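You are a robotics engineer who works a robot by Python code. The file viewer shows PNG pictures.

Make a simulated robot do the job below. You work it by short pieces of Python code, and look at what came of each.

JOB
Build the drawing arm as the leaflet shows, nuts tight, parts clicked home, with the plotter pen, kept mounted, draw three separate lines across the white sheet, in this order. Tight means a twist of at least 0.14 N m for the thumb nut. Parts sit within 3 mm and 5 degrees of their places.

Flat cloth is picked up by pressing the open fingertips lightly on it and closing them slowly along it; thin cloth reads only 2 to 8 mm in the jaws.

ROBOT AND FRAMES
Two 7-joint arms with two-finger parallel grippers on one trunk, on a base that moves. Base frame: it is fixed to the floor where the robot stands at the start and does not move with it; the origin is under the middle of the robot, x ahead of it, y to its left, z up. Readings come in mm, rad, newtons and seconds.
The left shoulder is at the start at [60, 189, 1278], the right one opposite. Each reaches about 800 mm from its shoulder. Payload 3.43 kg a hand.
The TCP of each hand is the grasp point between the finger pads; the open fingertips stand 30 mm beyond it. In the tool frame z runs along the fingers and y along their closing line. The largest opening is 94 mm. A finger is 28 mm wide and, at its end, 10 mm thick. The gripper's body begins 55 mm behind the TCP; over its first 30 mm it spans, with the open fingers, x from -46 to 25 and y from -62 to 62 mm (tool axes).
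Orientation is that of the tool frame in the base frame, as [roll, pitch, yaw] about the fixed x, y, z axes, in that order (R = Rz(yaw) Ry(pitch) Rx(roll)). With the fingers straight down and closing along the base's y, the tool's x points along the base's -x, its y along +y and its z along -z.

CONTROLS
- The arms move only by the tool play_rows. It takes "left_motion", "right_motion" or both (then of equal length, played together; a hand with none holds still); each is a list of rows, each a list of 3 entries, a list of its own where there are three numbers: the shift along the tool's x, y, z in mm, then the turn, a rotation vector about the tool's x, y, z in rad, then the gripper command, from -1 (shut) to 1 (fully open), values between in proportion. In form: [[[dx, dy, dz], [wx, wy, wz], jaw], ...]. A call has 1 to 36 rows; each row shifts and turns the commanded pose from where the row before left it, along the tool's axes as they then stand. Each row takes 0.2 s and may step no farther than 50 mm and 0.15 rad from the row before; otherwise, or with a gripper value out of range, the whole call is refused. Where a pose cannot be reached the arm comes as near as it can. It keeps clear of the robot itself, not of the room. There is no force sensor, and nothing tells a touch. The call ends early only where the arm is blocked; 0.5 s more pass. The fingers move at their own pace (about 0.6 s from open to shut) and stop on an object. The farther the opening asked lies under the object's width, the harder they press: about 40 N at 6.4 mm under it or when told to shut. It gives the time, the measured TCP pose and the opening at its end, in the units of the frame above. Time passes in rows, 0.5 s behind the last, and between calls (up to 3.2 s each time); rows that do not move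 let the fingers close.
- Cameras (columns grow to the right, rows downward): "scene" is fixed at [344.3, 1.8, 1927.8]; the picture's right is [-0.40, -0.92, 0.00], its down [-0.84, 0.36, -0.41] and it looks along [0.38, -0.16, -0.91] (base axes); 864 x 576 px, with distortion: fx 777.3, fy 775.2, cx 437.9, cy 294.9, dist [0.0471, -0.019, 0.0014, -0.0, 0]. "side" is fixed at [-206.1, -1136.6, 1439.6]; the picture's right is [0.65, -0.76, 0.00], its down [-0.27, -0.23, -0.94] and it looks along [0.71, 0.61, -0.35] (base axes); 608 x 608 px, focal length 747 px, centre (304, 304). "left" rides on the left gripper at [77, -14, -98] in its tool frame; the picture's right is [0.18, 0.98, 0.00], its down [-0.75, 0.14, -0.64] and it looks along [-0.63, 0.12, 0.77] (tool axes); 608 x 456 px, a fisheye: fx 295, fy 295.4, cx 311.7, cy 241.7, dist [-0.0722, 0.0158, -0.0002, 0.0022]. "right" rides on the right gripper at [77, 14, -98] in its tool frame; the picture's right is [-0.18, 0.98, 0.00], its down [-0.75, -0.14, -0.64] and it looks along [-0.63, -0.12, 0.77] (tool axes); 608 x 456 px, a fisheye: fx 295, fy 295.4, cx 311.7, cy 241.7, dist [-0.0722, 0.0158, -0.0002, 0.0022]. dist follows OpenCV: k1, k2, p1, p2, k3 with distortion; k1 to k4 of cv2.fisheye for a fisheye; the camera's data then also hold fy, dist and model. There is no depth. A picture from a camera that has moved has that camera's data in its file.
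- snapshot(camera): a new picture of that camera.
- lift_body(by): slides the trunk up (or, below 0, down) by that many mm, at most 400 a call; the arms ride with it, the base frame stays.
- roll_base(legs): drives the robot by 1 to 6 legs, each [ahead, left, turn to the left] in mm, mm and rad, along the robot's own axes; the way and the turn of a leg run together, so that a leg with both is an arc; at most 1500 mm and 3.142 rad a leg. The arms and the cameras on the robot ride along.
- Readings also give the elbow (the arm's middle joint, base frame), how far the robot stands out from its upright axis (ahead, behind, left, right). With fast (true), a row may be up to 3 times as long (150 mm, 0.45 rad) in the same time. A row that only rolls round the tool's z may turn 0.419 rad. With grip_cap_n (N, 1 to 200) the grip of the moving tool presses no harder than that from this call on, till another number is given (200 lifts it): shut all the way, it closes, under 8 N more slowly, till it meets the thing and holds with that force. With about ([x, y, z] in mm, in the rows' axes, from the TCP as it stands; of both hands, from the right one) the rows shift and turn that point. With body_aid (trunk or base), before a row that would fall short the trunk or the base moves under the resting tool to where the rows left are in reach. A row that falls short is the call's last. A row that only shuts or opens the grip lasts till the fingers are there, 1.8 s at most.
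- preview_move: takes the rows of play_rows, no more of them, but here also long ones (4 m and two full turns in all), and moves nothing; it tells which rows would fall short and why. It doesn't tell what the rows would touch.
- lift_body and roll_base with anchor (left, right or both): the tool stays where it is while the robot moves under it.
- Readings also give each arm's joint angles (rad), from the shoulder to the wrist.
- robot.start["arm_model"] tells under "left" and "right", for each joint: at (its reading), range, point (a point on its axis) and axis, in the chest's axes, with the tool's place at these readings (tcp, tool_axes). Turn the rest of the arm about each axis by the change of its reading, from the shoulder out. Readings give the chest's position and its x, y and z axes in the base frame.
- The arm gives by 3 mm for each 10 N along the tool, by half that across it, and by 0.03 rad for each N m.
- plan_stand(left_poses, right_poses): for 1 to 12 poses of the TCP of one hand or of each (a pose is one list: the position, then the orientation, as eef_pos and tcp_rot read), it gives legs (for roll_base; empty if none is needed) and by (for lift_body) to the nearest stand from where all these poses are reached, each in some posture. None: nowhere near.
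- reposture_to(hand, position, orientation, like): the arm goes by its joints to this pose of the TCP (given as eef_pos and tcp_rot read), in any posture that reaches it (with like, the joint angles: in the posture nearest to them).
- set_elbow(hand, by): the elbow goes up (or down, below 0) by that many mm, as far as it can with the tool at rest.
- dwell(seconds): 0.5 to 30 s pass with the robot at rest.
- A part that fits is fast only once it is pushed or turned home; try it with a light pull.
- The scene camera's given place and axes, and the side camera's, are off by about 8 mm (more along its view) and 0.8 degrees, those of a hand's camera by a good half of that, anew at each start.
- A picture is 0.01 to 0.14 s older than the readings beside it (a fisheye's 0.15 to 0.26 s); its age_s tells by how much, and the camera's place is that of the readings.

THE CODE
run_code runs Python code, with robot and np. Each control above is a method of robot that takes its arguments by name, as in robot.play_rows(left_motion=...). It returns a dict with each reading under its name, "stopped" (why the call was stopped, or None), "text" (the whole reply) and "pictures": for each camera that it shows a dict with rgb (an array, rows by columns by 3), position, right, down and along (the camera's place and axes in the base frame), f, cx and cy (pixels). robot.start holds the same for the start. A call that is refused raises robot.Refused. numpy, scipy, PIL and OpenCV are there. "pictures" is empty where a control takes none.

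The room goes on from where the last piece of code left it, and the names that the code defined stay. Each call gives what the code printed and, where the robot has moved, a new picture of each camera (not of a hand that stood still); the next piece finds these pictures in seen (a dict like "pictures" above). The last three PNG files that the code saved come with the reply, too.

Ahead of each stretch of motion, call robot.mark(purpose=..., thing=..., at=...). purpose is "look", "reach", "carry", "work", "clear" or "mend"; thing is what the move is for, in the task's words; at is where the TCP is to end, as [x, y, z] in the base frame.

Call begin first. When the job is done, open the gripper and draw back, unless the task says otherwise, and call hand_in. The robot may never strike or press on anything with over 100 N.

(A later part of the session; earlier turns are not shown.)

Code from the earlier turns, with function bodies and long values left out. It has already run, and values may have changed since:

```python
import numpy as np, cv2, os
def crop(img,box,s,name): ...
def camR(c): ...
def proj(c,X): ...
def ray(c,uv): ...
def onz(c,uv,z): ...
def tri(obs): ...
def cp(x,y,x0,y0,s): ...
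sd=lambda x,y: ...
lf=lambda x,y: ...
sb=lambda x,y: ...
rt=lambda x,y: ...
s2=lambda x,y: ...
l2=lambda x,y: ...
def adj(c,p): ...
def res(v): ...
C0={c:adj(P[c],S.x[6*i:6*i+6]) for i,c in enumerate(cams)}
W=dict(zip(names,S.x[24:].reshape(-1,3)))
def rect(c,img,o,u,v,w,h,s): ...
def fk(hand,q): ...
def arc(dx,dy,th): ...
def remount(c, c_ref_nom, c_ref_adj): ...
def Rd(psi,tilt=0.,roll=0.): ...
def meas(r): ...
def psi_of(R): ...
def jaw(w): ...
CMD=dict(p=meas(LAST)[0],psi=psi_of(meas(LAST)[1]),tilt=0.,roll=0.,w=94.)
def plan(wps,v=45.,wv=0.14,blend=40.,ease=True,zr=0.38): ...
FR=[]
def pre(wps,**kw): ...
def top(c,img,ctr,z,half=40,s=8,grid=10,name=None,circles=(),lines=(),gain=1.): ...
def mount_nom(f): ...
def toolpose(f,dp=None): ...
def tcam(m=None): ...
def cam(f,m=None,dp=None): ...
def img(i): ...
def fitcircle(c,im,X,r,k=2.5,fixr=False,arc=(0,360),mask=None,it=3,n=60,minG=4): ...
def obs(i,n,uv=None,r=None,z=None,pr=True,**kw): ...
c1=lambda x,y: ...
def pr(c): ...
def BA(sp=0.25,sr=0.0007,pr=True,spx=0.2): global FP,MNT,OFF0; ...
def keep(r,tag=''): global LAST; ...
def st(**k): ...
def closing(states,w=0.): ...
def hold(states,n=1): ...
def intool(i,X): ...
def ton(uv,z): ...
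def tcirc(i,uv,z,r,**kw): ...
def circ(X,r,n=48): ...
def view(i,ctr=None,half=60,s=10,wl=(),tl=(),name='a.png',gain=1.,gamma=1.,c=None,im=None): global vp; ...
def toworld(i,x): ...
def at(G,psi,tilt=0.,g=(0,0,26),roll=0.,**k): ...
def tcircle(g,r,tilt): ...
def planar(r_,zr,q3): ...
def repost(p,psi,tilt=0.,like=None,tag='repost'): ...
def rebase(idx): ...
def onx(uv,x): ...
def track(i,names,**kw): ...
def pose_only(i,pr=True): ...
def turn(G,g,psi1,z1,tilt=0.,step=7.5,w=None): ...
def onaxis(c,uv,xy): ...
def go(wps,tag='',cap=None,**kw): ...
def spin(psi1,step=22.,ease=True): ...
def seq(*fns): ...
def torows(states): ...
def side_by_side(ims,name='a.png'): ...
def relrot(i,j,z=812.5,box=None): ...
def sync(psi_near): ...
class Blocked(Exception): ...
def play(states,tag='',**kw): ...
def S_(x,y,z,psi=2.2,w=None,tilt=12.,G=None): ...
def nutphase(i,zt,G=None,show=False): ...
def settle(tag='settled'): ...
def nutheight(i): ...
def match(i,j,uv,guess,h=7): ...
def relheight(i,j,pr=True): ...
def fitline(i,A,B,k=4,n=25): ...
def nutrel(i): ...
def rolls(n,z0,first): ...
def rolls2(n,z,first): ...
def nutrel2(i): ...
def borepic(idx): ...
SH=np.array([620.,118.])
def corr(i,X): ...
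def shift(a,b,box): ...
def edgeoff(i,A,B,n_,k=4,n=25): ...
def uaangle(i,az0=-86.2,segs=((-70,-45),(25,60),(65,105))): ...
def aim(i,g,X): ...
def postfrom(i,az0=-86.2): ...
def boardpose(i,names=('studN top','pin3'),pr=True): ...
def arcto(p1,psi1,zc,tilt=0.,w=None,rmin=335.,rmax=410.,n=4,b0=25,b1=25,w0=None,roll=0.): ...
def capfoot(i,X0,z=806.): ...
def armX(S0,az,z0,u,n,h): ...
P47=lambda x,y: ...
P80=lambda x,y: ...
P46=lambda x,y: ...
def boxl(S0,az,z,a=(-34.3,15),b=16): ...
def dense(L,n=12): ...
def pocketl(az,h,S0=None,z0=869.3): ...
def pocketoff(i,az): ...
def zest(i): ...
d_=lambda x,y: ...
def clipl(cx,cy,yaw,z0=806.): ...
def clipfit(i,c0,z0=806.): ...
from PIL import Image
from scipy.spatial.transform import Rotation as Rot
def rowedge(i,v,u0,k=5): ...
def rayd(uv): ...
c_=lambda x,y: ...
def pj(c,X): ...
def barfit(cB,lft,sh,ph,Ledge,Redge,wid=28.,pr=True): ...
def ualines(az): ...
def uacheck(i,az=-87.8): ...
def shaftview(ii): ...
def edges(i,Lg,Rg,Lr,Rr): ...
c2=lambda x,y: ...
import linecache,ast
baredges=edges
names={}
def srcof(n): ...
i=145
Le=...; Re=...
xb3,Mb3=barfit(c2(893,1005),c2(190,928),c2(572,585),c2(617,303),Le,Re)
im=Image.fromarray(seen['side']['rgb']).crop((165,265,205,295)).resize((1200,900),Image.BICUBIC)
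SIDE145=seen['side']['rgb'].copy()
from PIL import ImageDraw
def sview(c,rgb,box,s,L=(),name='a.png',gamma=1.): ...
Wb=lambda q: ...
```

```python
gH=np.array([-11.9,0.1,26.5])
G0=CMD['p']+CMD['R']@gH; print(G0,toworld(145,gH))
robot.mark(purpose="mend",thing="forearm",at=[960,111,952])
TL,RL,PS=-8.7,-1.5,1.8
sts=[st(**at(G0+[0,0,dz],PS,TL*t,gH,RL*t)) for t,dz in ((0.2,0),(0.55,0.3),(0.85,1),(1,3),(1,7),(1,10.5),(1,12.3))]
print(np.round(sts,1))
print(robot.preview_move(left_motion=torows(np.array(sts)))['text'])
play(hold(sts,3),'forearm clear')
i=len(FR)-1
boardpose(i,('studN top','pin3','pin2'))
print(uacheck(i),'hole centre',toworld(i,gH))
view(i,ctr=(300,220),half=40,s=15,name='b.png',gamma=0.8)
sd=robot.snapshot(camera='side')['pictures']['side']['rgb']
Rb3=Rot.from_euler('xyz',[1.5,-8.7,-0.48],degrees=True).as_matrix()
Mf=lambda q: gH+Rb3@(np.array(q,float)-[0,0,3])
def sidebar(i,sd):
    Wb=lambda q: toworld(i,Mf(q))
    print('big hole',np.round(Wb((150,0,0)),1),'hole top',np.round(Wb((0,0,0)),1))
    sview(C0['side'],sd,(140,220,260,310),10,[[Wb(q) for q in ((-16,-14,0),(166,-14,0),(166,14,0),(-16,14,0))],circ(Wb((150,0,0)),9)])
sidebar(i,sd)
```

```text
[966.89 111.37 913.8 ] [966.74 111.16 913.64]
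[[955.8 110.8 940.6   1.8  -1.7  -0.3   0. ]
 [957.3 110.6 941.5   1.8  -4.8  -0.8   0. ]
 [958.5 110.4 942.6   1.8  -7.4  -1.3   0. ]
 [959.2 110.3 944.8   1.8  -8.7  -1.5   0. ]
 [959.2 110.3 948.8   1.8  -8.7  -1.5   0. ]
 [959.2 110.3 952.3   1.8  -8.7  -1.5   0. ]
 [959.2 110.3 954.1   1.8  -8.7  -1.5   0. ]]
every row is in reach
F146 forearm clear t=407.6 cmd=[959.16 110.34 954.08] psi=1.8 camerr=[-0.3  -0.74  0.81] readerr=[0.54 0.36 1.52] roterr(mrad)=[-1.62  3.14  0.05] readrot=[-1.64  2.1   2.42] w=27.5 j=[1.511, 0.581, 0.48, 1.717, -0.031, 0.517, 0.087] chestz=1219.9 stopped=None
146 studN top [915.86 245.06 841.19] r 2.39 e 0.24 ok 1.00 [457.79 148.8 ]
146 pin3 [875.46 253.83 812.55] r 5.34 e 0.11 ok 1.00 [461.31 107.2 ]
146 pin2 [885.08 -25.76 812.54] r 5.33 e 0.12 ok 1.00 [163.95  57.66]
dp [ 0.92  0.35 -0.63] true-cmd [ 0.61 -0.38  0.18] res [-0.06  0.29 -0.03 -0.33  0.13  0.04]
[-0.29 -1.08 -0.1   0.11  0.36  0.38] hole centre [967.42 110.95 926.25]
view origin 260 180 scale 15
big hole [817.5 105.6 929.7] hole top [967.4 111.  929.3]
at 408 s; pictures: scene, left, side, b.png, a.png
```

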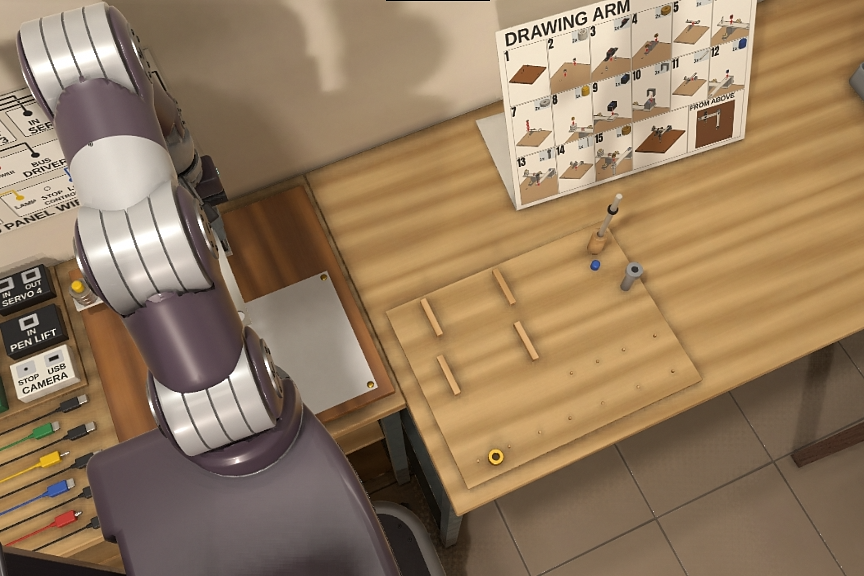

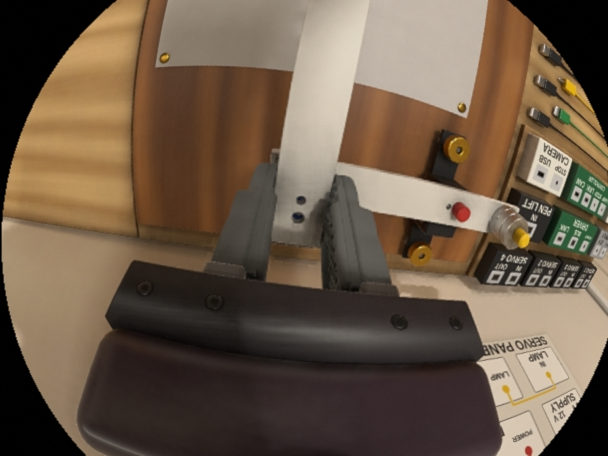

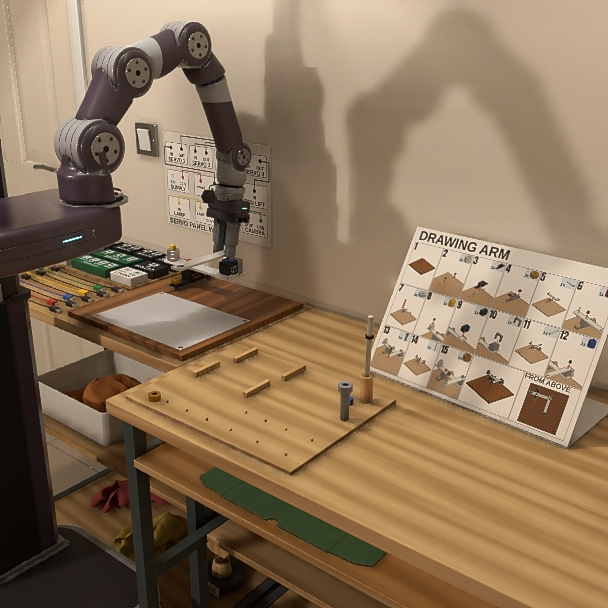

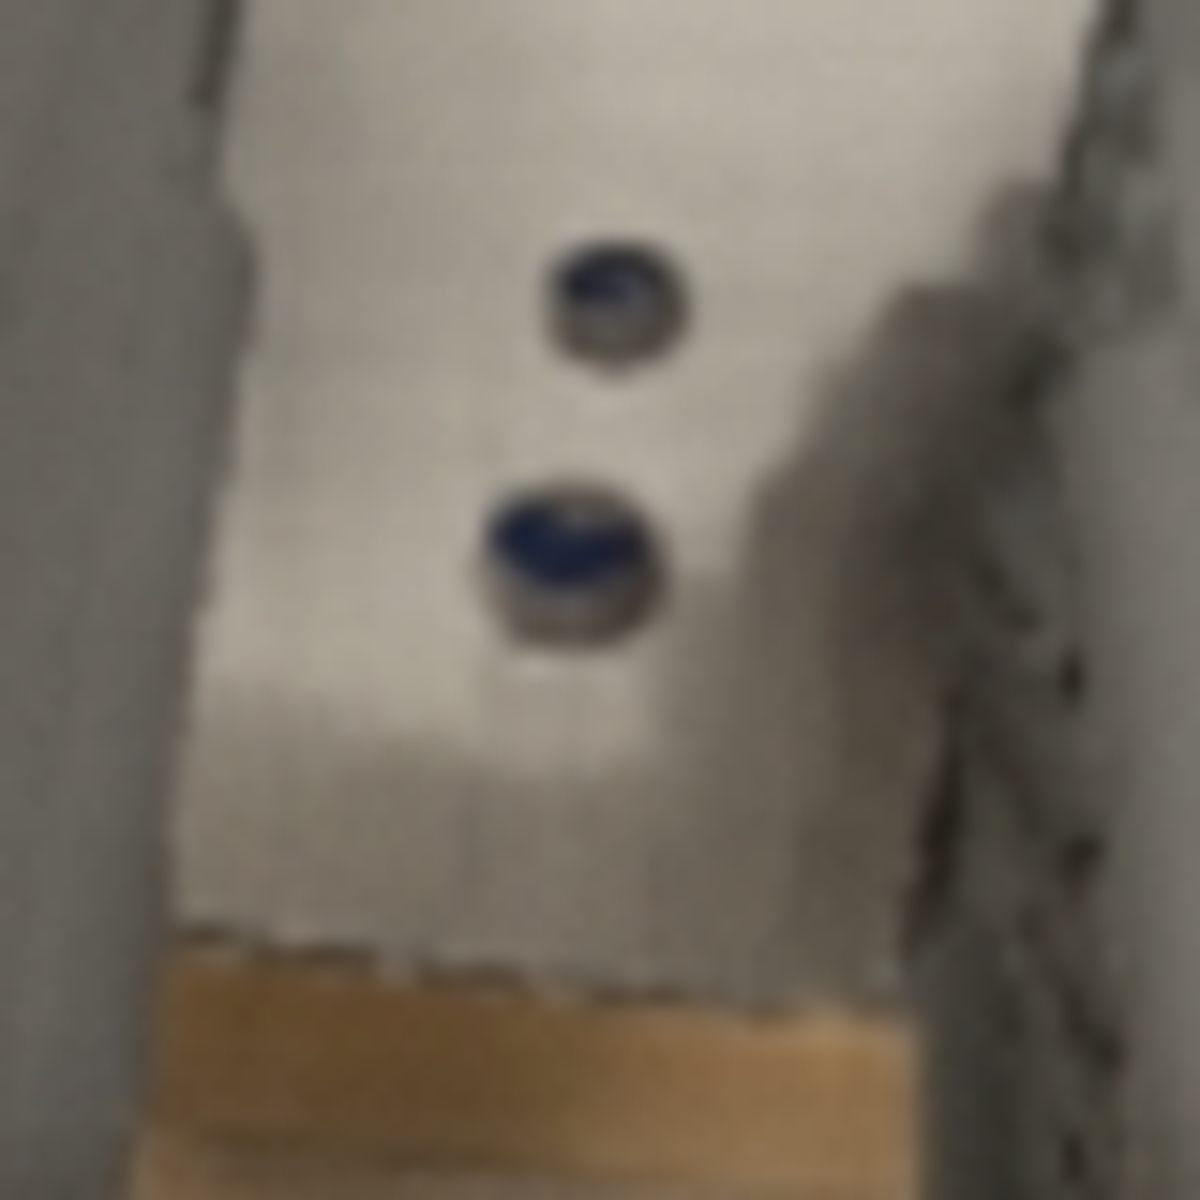

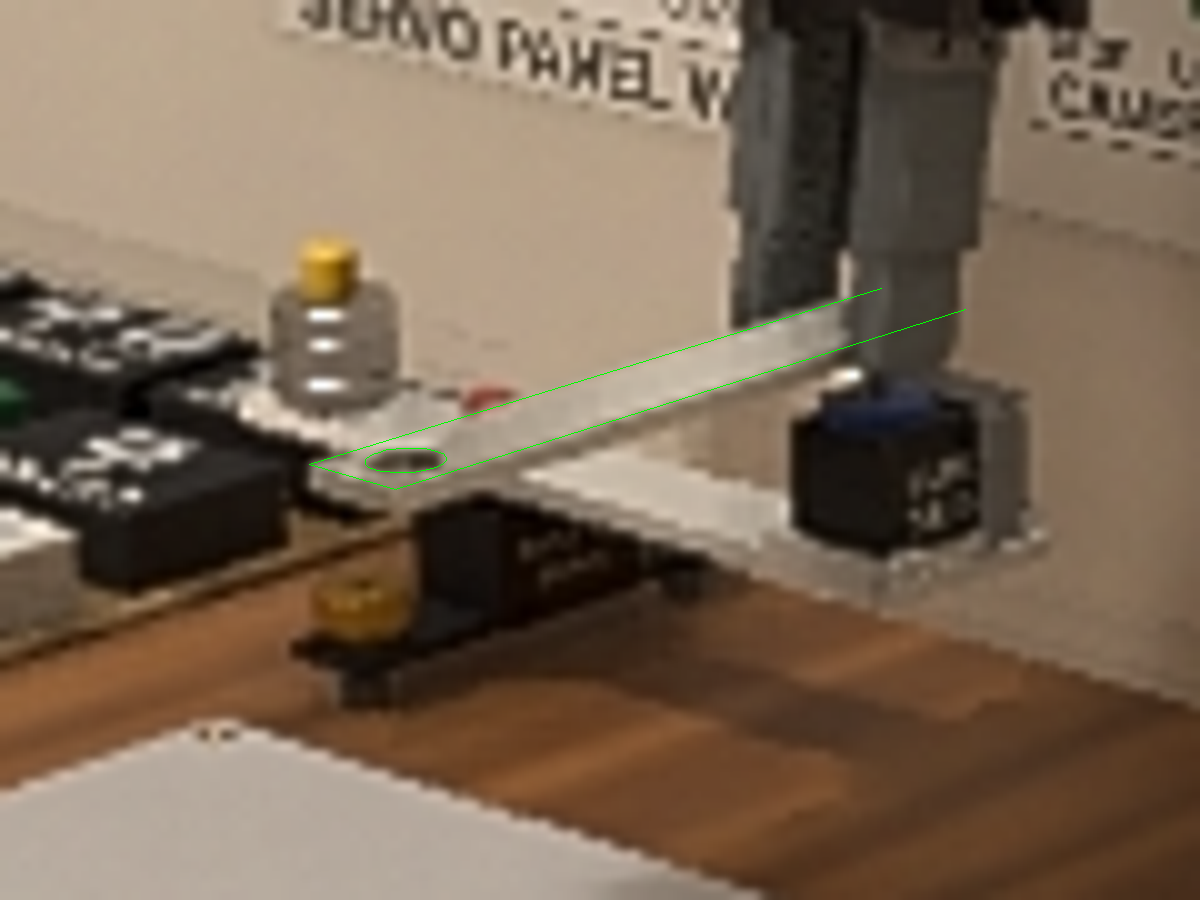

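```python
robot.mark(purpose="work",thing="forearm",at=[959.2,110.2,939])
xy=[967.2,111.2]
sts=[st(**at([*xy,z],PS,TL,gH,RL)) for z in (925,923.2,921,918.5,916,913.5,911,908.5,906,904,902.5)]
play(hold(sts,3),'forearm pressed 3')
i=len(FR)-1
boardpose(i,('studN top','pin3','pin2'))
print(uacheck(i),'hole centre',toworld(i,gH))
def shaftview2(ii):
    ims=[]
    for i in ii:
        view(i,ctr=(299,218),half=30,s=10,name='b.png',gamma=1.1,gain=1.4,tl=[np.array([Mf((3*np.cos(a),3*np.sin(a),-6.9)) for a in np.linspace(0,6.3,30)]),np.array([Mf((10+2*np.cos(a),2*np.sin(a),1.3)) for a in np.linspace(0,6.3,30)])]); ims.append(Image.open('b.png').copy())
    im=Image.new('RGB',(600*len(ims),600))
    for k,I in enumerate(ims): im.paste(I,(600*k,0))
    im.save('b.png')
shaftview2((145,i))
sidebar(i,robot.snapshot(camera='side')['pictures']['side']['rgb'])
```

```text
F147 forearm pressed 3 t=410.5 cmd=[959.47 110.16 930.48] psi=1.8 camerr=[-0.73  1.4   8.76] readerr=[ 1.63  0.34 10.02] roterr(mrad)=[-5.93 -2.28  0.48] readrot=[-3.46 -2.95 -0.29] w=27.5 j=[1.513, 0.625, 0.492, 1.689, -0.026, 0.485, 0.08] chestz=1218.5 stopped=None
147 studN top [916.05 244.37 841.19] r 2.17 e 0.11 ok 1.00 [466.53 153.35]
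147 pin3 [875.29 253.22 812.55] r 5.27 e 0.12 ok 1.00 [469.95 108.58]
147 pin2 [885.31 -25.68 812.54] r 4.27 e 0.16 ok 1.00 [156.24  57.01]
dp [ 0.76 -0.43 -0.62] true-cmd [0.03 0.97 8.13] res [-0.05  0.21 -0.15 -0.02  0.07 -0.2 ]
[-0.36 -0.25 -0.39 -0.21 -0.23 -0.24] hole centre [967.29 111.99 910.65]
view origin 269 188 scale 10
view origin 269 188 scale 10
big hole [817.4 106.8 913.3] hole top [967.3 112.  913.6]
at 411 s; pictures: scene, left, side, b.png, a.png
```

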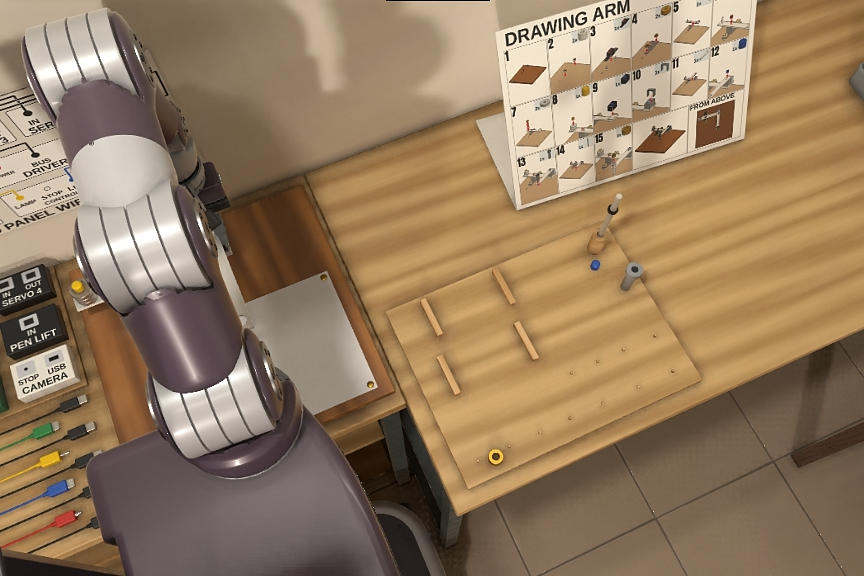

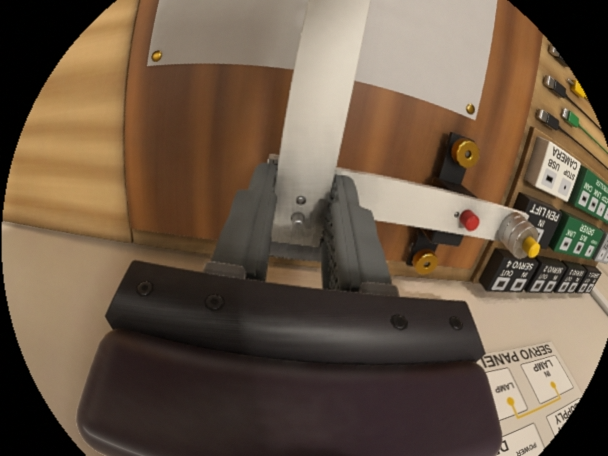

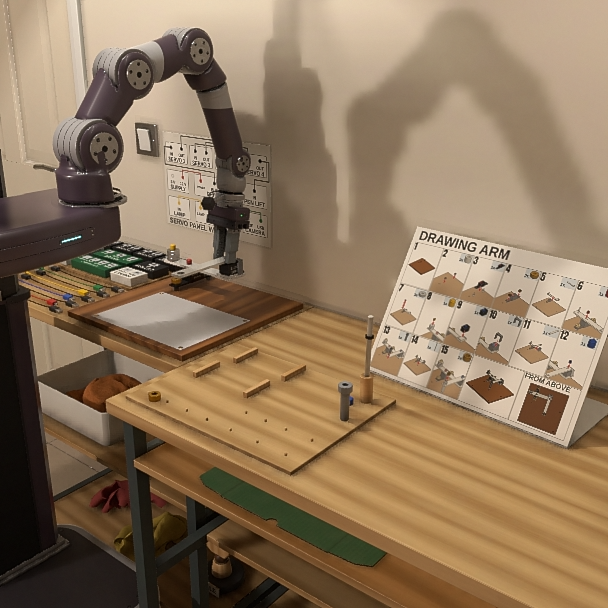

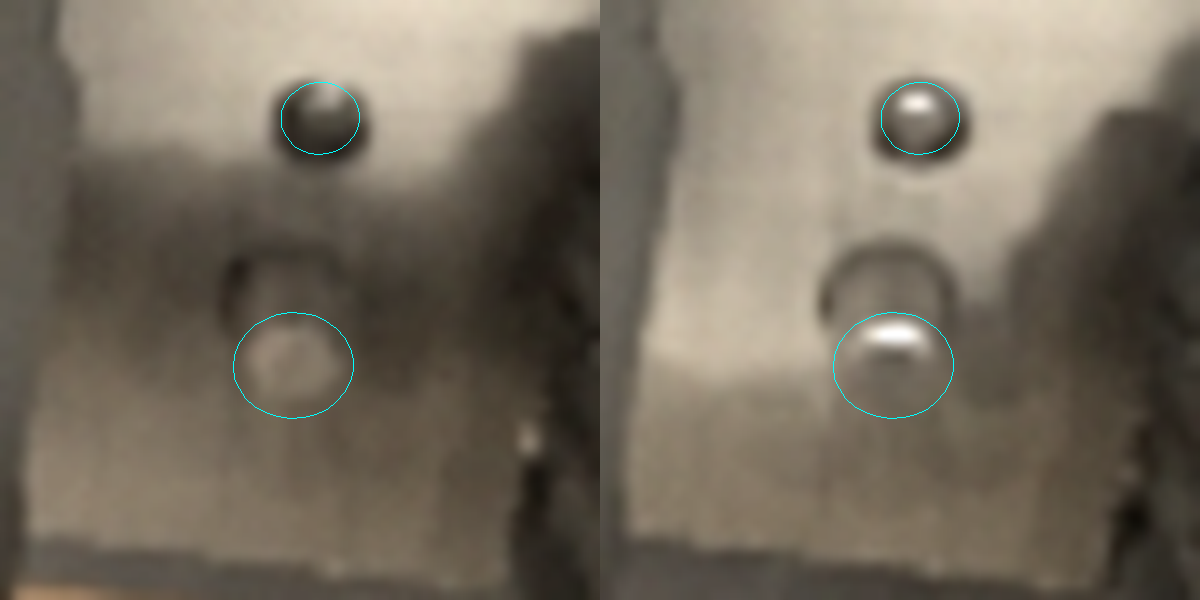

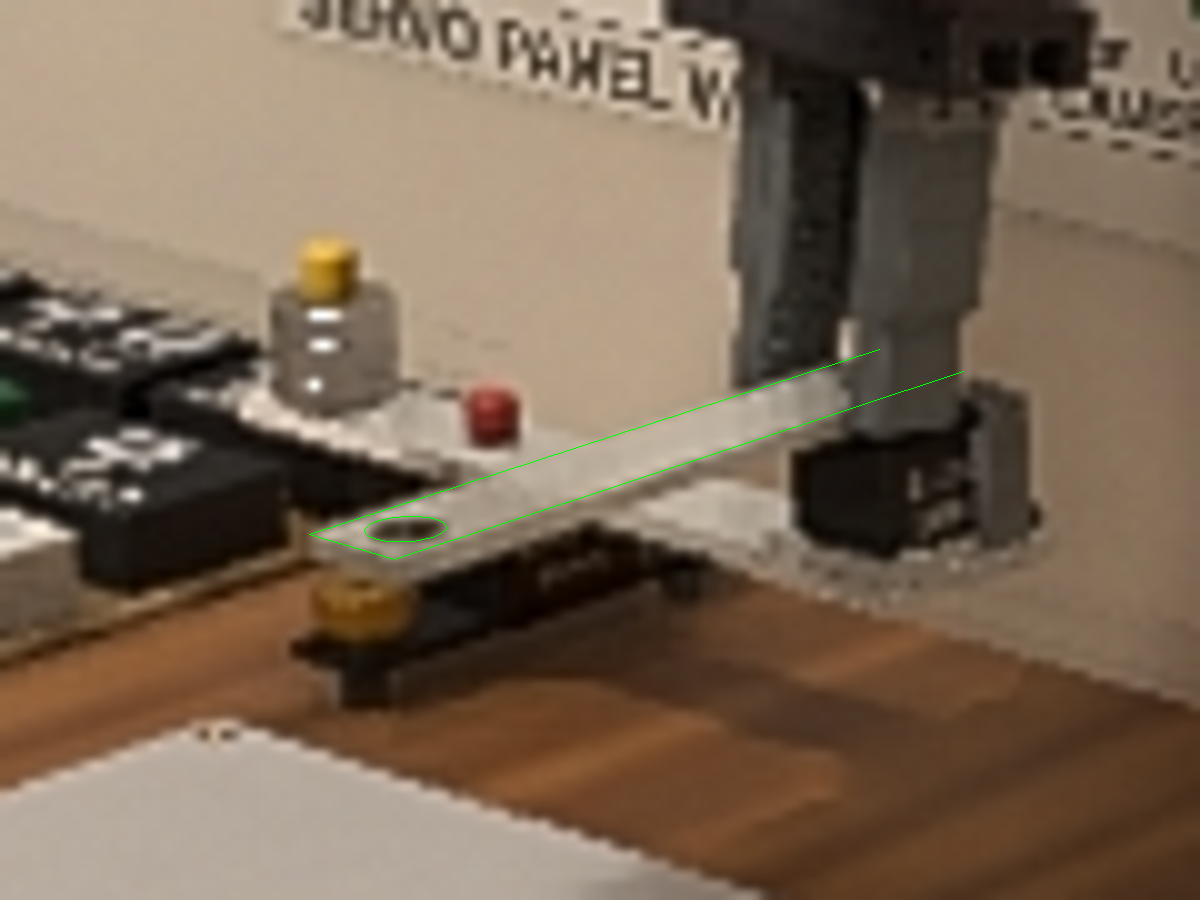

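```python
robot.mark(purpose="work",thing="forearm",at=[959.4,110.2,939.5])
xy=[967.2,111.3]
sts=[st(**at([*xy,z],PS,TL,gH,RL)) for z in (905,908,910.3,911.8,912.7)]
play(hold(sts,3),'forearm pull 4')
i=len(FR)-1
boardpose(i,('studN top','pin3','pin2'))
print(uacheck(i),'hole centre',toworld(i,gH))
shaftview2((147,i))
```

```text
F148 forearm pull 4 t=412.2 cmd=[959.47 110.26 940.68] psi=1.8 camerr=[-1.35 -0.32 -1.63] readerr=[-0.17  0.94  0.62] roterr(mrad)=[-12.87   2.09   2.64] readrot=[-13.58   4.72   3.27] w=27.5 j=[1.518, 0.616, 0.494, 1.698, -0.014, 0.487, 0.066] chestz=1218.4 stopped=None
148 studN top [916.42 245.27 841.19] r 2.69 e 0.13 ok 1.00 [466.92 156.61]
148 pin3 [874.84 253.35 812.55] r 5.33 e 0.09 ok 1.00 [470.2  110.76]
148 pin2 [884.04 -25.82 812.54] r 5.30 e 0.12 ok 1.00 [157.92  57.55]
dp [ 0.42  1.2  -0.32] true-cmd [-0.93  0.87 -1.95] res [-0.11 -0.47  0.24  0.36 -0.01  0.19]
[-1.08 -1.04 -0.98 -0.74 -0.46 -0.47] hole centre [966.22 111.85 910.73]
view origin 269 188 scale 10
view origin 269 188 scale 10
at 412 s; pictures: scene, side, b.png
```

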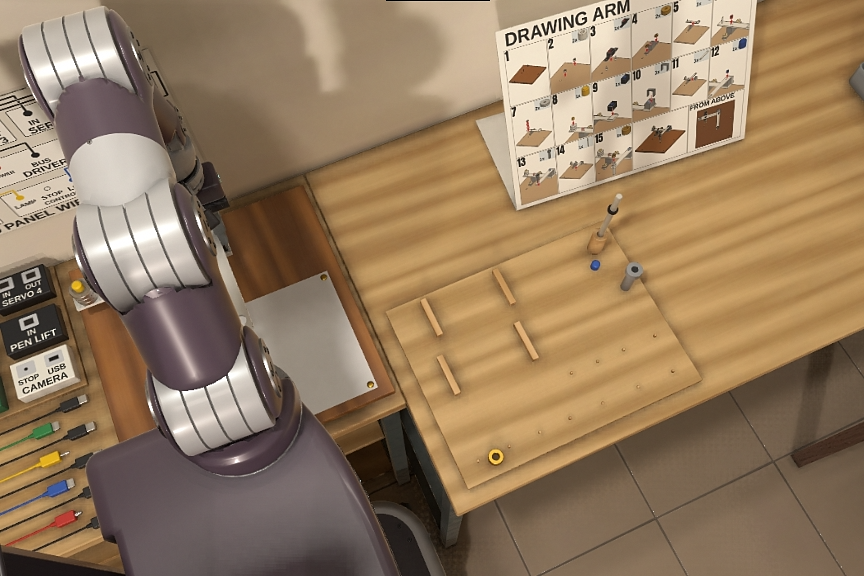

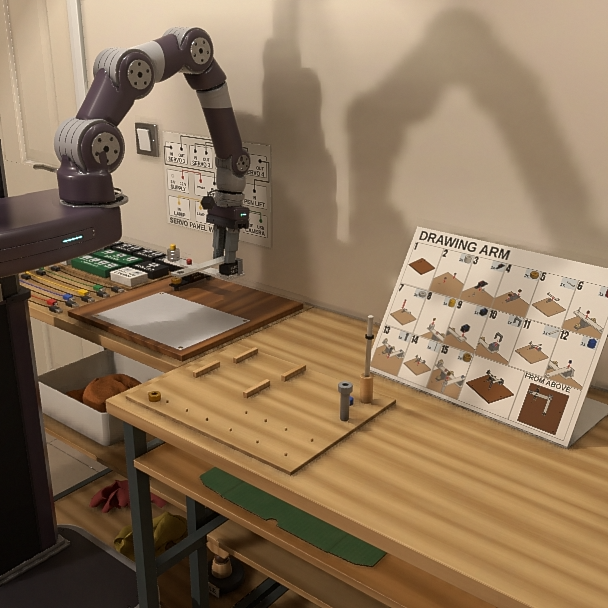

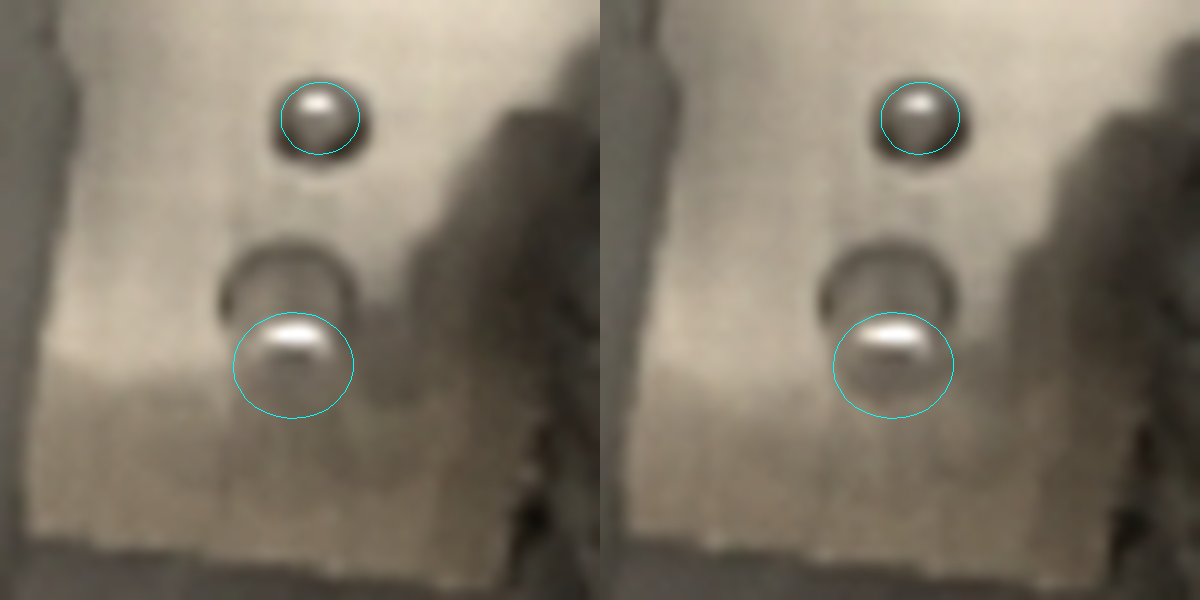

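```python
def cyl(X,r,z0,z1): return [circ(np.r_[X[:2],z0],r),circ(np.r_[X[:2],z1],r)]
L=cyl(np.array([743.5,-432.7]),7,806,818)+cyl(np.array([768.5,-448]),13,806,856)+cyl(np.array([768.5,-448]),5,935,969.5)+cyl(np.array([692,-459]),12,863,871)+[circ(np.array([692,-459,806.]),9)]
a=sview(C0['scene'],seen['scene']['rgb'],(570,185,660,300),9,L,'a.png')
b=sview(C0['side'],seen['side']['rgb'],(320,305,400,430),9,L,'b.png')
for i in (108,118,124):
    print(i,np.round(proj(cam(FR[i]),np.array([[743.5,-432.7,812],[768.5,-448,850],[692,-459,850]])),0).tolist())
```

```text
108 [[370.0, 239.0], [402.0, 300.0], [286.0, 293.0]]
118 [[68.0, 163.0], [39.0, 206.0], [19.0, 126.0]]
124 [[545.0, 187.0], [565.0, 237.0], [517.0, 222.0]]
at 412 s; pictures: a.png, b.png
```

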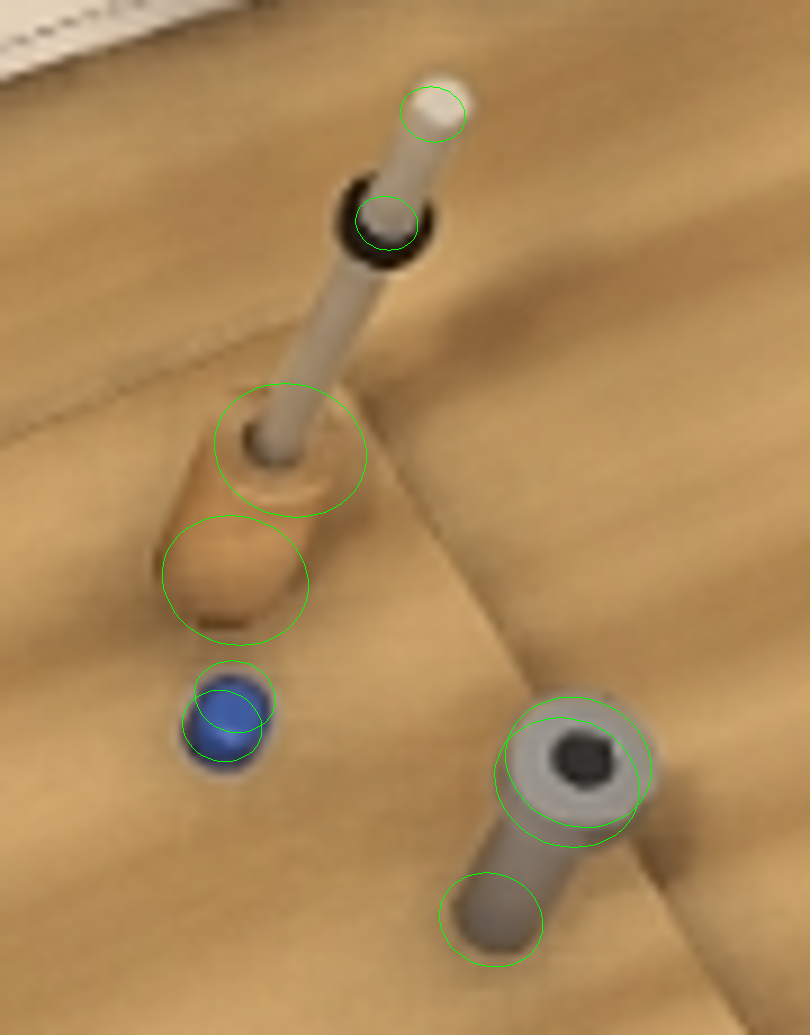

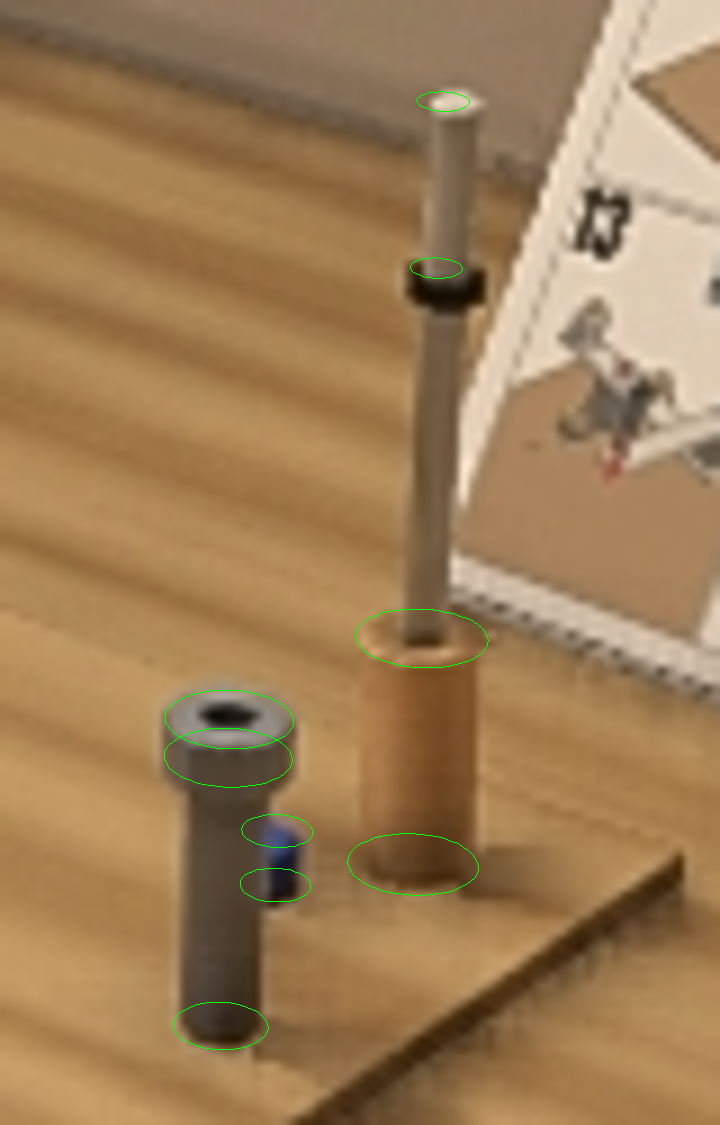

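```python
sc=lambda x,y: (C0['scene'],cp(x,y,570,185,9)); sd_=lambda x,y: (C0['side'],cp(x,y,320,305,9))
print('pen top',tri([sc(440,101),sd_(455,102)]))
print('pen in stand top',tri([sc(275,440),sd_(425,640)]))
print('sleeve top',tri([sc(583,760),sd_(229,715)]))
print('cap top',onz(*sc(233,708),818),capfoot(108,(742,-432)))
view(108,ctr=(345,270),half=90,s=6,wl=L,name='a.png')
view(124,ctr=(540,225),half=65,s=8,wl=L,name='b.png')
```

```text
pen top (array([ 769.98, -450.03,  969.5 ]), [array([-0. ,  0.1]), array([ 0.1, -0.1])])
pen in stand top (array([ 771.6 , -447.02,  854.19]), [array([-0.1,  0.2]), array([ 0.2, -0.1])])
sleeve top (array([ 691.54, -459.41,  872.12]), [array([-0.,  0.]), array([ 0., -0.])])
cap top [ 741.52 -431.4   818.  ] (array([ 734.58, -438.05,  806.  ]), 7, np.float64(2.4561140285286626e-06), np.float64(0.016666666666666666))
view origin 255 180 scale 6
view origin 475 160 scale 8
at 412 s; pictures: a.png, b.png
```

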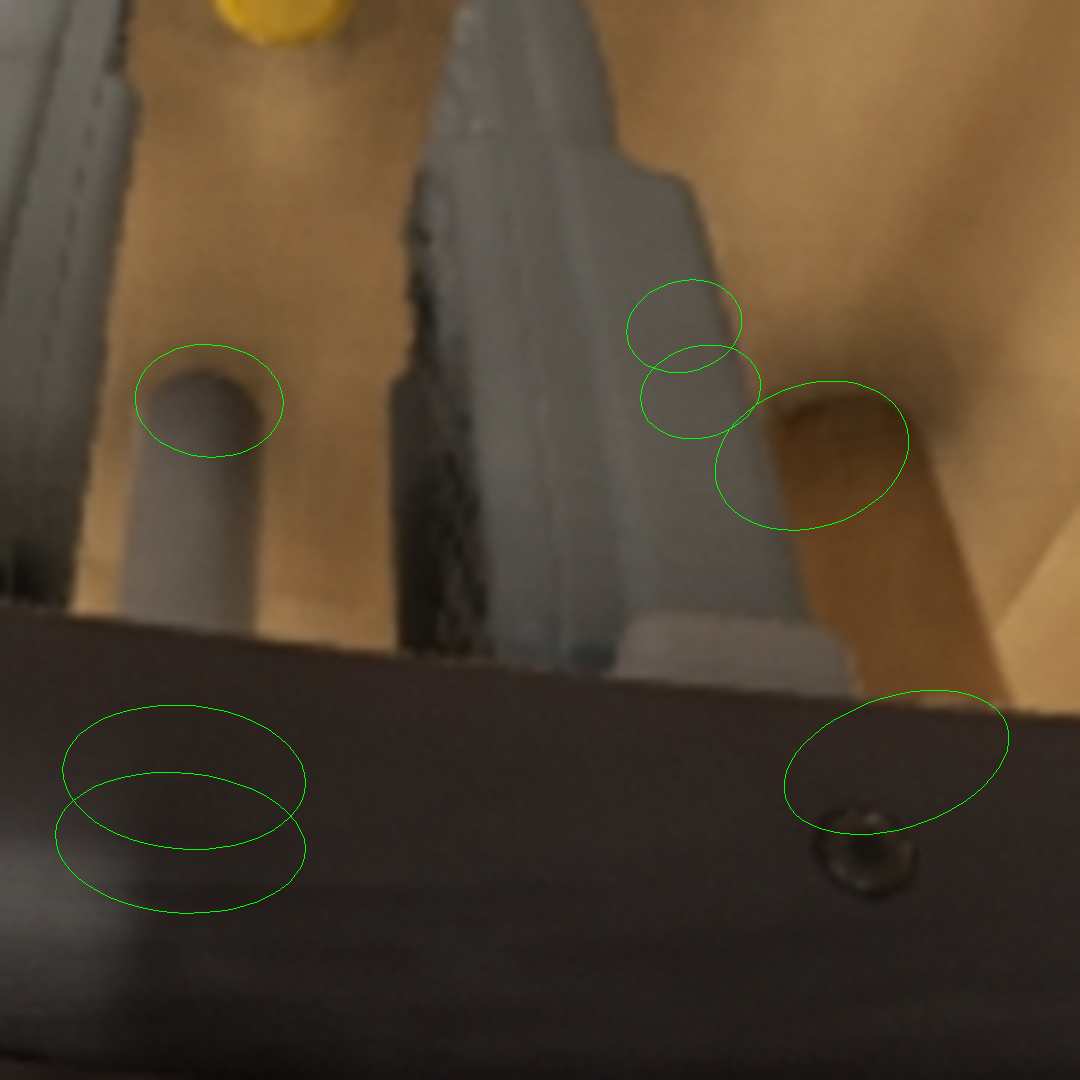

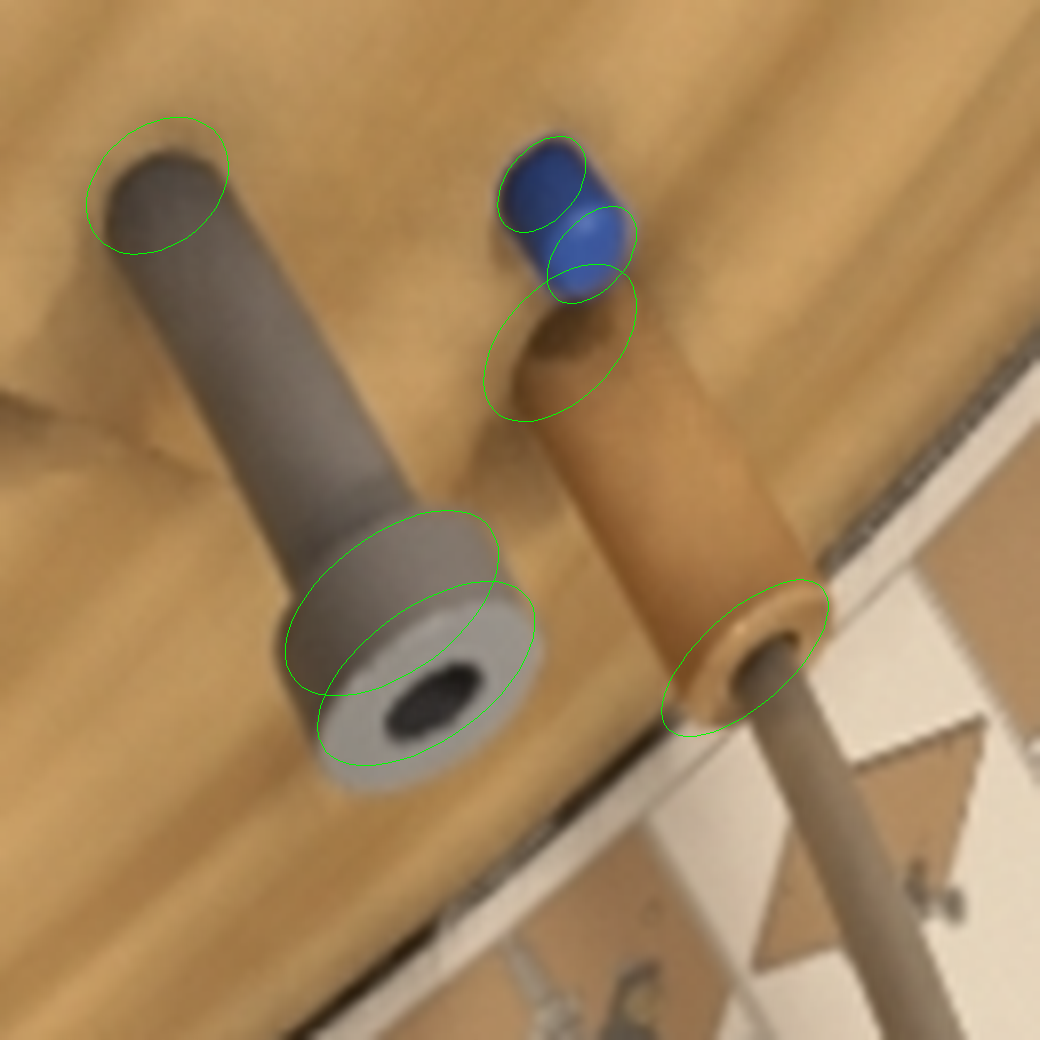

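```python
def handboxes(w):
    h=w/2
    return [((-14,14),(h,h+10),(2,30)),((-14,14),(-h-10,-h),(2,30)),((-15,15),(h,h+14),(-55,2)),((-15,15),(-h-14,-h),(-55,2)),
            ((-46,25),(-max(47.5,h+15),max(47.5,h+15)),(-85,-55)),((-50,50),(-55,55),(-200,-85)),((25,102),(-45,20),(-135,-75))]
def clearance(states,obst,skip=()):
    out={}
    S=np.array(states); S=np.vstack([S[k]+(S[k+1]-S[k])*t for k in range(len(S)-1) for t in (0,.25,.5,.75)]+[S[-1]]) if len(S)>1 else S
    for nm,(A,B,rr) in obst.items():
        pts=np.linspace(A,B,25); best=(1e9,)
        for k,s in enumerate(S):
            q=(pts-s[:3])@Rd(*s[3:6])
            for bi,bx in enumerate(handboxes(max(s[6],0))):
                if (nm,bi) in skip: continue
                lo=np.array([b[0] for b in bx]); hi=np.array([b[1] for b in bx])
                d=np.linalg.norm(np.maximum(0,np.maximum(lo-q,q-hi)),axis=1).min()-rr
                if d<best[0]: best=(round(d,1),k/4,bi)
        out[nm]=best
    return out
OBS={'pen':((771.6,-447,854),(770,-450,969.5),4.5),'ring':((770.5,-449,929),(770.5,-449,935),8),'stand':((771,-447,806),(771,-447,850),12),'sleeve':((691.5,-459.8,806),(691.5,-459.8,862),8),'head':((691.5,-459.8,863),(691.5,-459.8,864),14)}
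def pol(r,a,z): return np.r_[SH+r*np.array([np.cos(np.radians(a)),np.sin(np.radians(a))]),z]
PSB,TB=-30.,17.
GB=np.array([742.3,-432.0,810.4])
hov=at(GB,PSB,TB,(0,0,65))
def f1(): return [st(**at([967.2,111.5,911.3],PS,TL,gH,RL)),st(**at([967.2,111.5,911.3],PS,TL,gH,RL),w=38),st(**at([967.2,111.5,912.5],PS,TL,gH,RL),w=38)]
def f2(): return plan([dict(p=CMD['p']+[2,0,40],b=25),dict(p=pol(385,-20,975),psi=-5,tilt=-4,roll=0,w=26,b=150),dict(p=pol(420,-45,940),psi=-15,tilt=3,b=150),dict(p=np.array([772,-318,895.]),psi=-27,tilt=14,b=100),dict(p=hov['p'],psi=PSB,tilt=TB)])
sts=hold(seq(f1,f2),2)
print(len(sts),clearance(sts,OBS))
print(clearance([st(**at(GB,PSB,TB,(0,0,65)),w=26),st(**at(GB,PSB,TB,(0,0,30)),w=26)],OBS))
print(robot.preview_move(left_motion=torows(sts))['text'])
```

```text
21 {'pen': (np.float64(19.6), 18.0, 4), 'ring': (np.float64(16.3), 20.0, 4), 'stand': (np.float64(18.6), 17.25, 1), 'sleeve': (np.float64(15.0), 20.0, 3), 'head': (np.float64(8.7), 20.0, 3)}
{'pen': (np.float64(9.4), 1.0, 4), 'ring': (np.float64(10.7), 1.0, 5), 'stand': (np.float64(10.3), 1.0, 0), 'sleeve': (np.float64(14.5), 1.0, 3), 'head': (np.float64(8.5), 1.0, 3)}
every row is in reach
at 412 s; pictures: scene, side
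```

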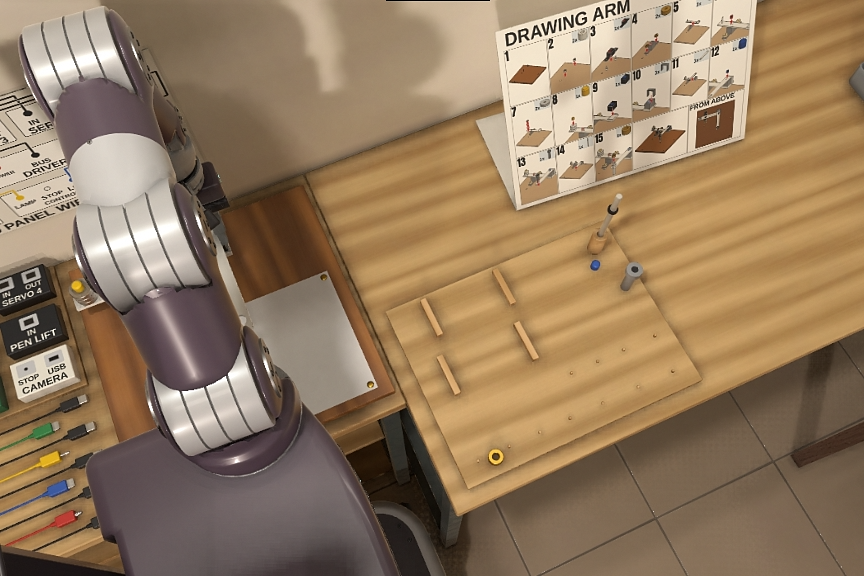

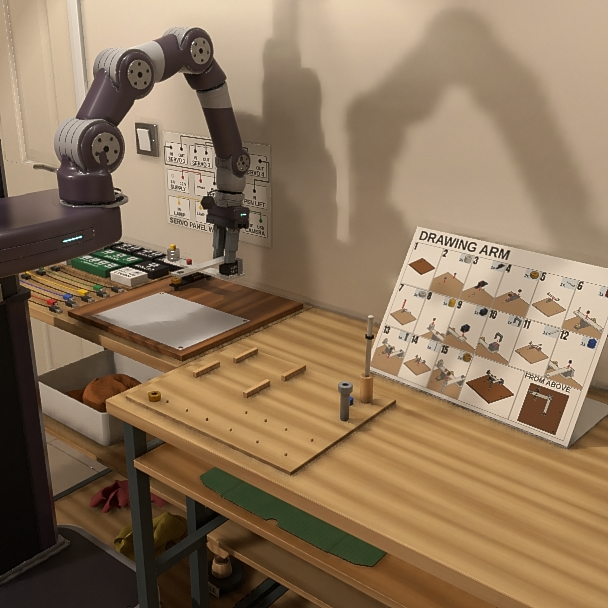

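```python
robot.mark(purpose="clear",thing="forearm",at=[961,110,960])
s_rel=seq(f1,lambda:[st(p=CMD['p']+[0.5,0,8]),st(p=CMD['p']+[1,0,20])])
play(s_rel,'forearm released')
sd=robot.snapshot(camera='side')['pictures']['side']['rgb']
Wb=lambda q: np.array([967.3,111.5,914])+np.array([-q[0]*np.cos(.036)+q[1]*np.sin(.036),-q[0]*np.sin(.036)-q[1]*np.cos(.036),0])
sview(C0['side'],sd,(140,220,260,310),8,[[Wb(q) for q in ((-16,-14,0),(166,-14,0),(166,14,0),(-16,14,0))],circ(Wb((150,0,0)),9)])
uv=pj(C0['side'],Wb((150,0,0))); patch=sd[int(round(uv[1]))-1:int(round(uv[1]))+2,int(round(uv[0]))-1:int(round(uv[0]))+2].mean(2); print(np.round(patch))
if patch.min()<110:
    robot.mark(purpose="reach",thing="blue cap",at=[round(float(x),1) for x in hov['p']])
    sts=hold(plan([dict(p=CMD['p']+[1,0,22],b=15),dict(p=pol(385,-20,975),psi=-5,tilt=-4,roll=0,w=26,b=150),dict(p=pol(420,-45,940),psi=-15,tilt=3,b=150),dict(p=np.array([772,-318,895.]),psi=-27,tilt=14,b=100),dict(p=hov['p'],psi=PSB,tilt=TB)]),3)
    print(clearance(sts,OBS))
    play(sts,'over blue cap')
    i=len(FR)-1
    print(capfoot(i,GB))
    view(i,ctr=(305,170),half=60,s=8,wl=cyl(capfoot(i,GB)[0],7,806,818),name='b.png')
```

```text
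F149 forearm released t=413.8 cmd=[960.47 110.46 960.48] psi=1.8 camerr=[-0.53  0.14  2.15] readerr=[-0.77  0.84  2.22] roterr(mrad)=[-4.08  0.03  2.78] readrot=[-2.5  -1.92  1.57] w=38.5 j=[1.515, 0.564, 0.476, 1.724, -0.026, 0.531, 0.082] chestz=1219.3 stopped=None
[[110. 107. 106.]
 [ 37.  56.  67.]
 [ 60.  73.  98.]]
{'pen': (np.float64(19.6), 15.0, 4), 'ring': (np.float64(16.3), 18.0, 4), 'stand': (np.float64(18.6), 14.25, 1), 'sleeve': (np.float64(15.0), 18.0, 3), 'head': (np.float64(8.7), 18.0, 3)}
F150 over blue cap t=418.4 cmd=[ 725.84 -422.5   872.56] psi=-30.0 camerr=[ 0.4  -0.23  0.81] readerr=[ 1.56 -1.3   1.74] roterr(mrad)=[ 5.09 -1.4   4.64] readrot=[5.16 0.15 4.34] w=25.7 j=[0.08, 1.204, 0.3, 0.922, -0.445, 0.586, 1.299] chestz=1219.3 stopped=None
(array([ 742.23, -431.62,  806.  ]), 7, np.float64(0.12063536815899115), np.float64(1.0))
view origin 245 110 scale 8
at 418 s; pictures: scene, left, side, a.png, b.png
```

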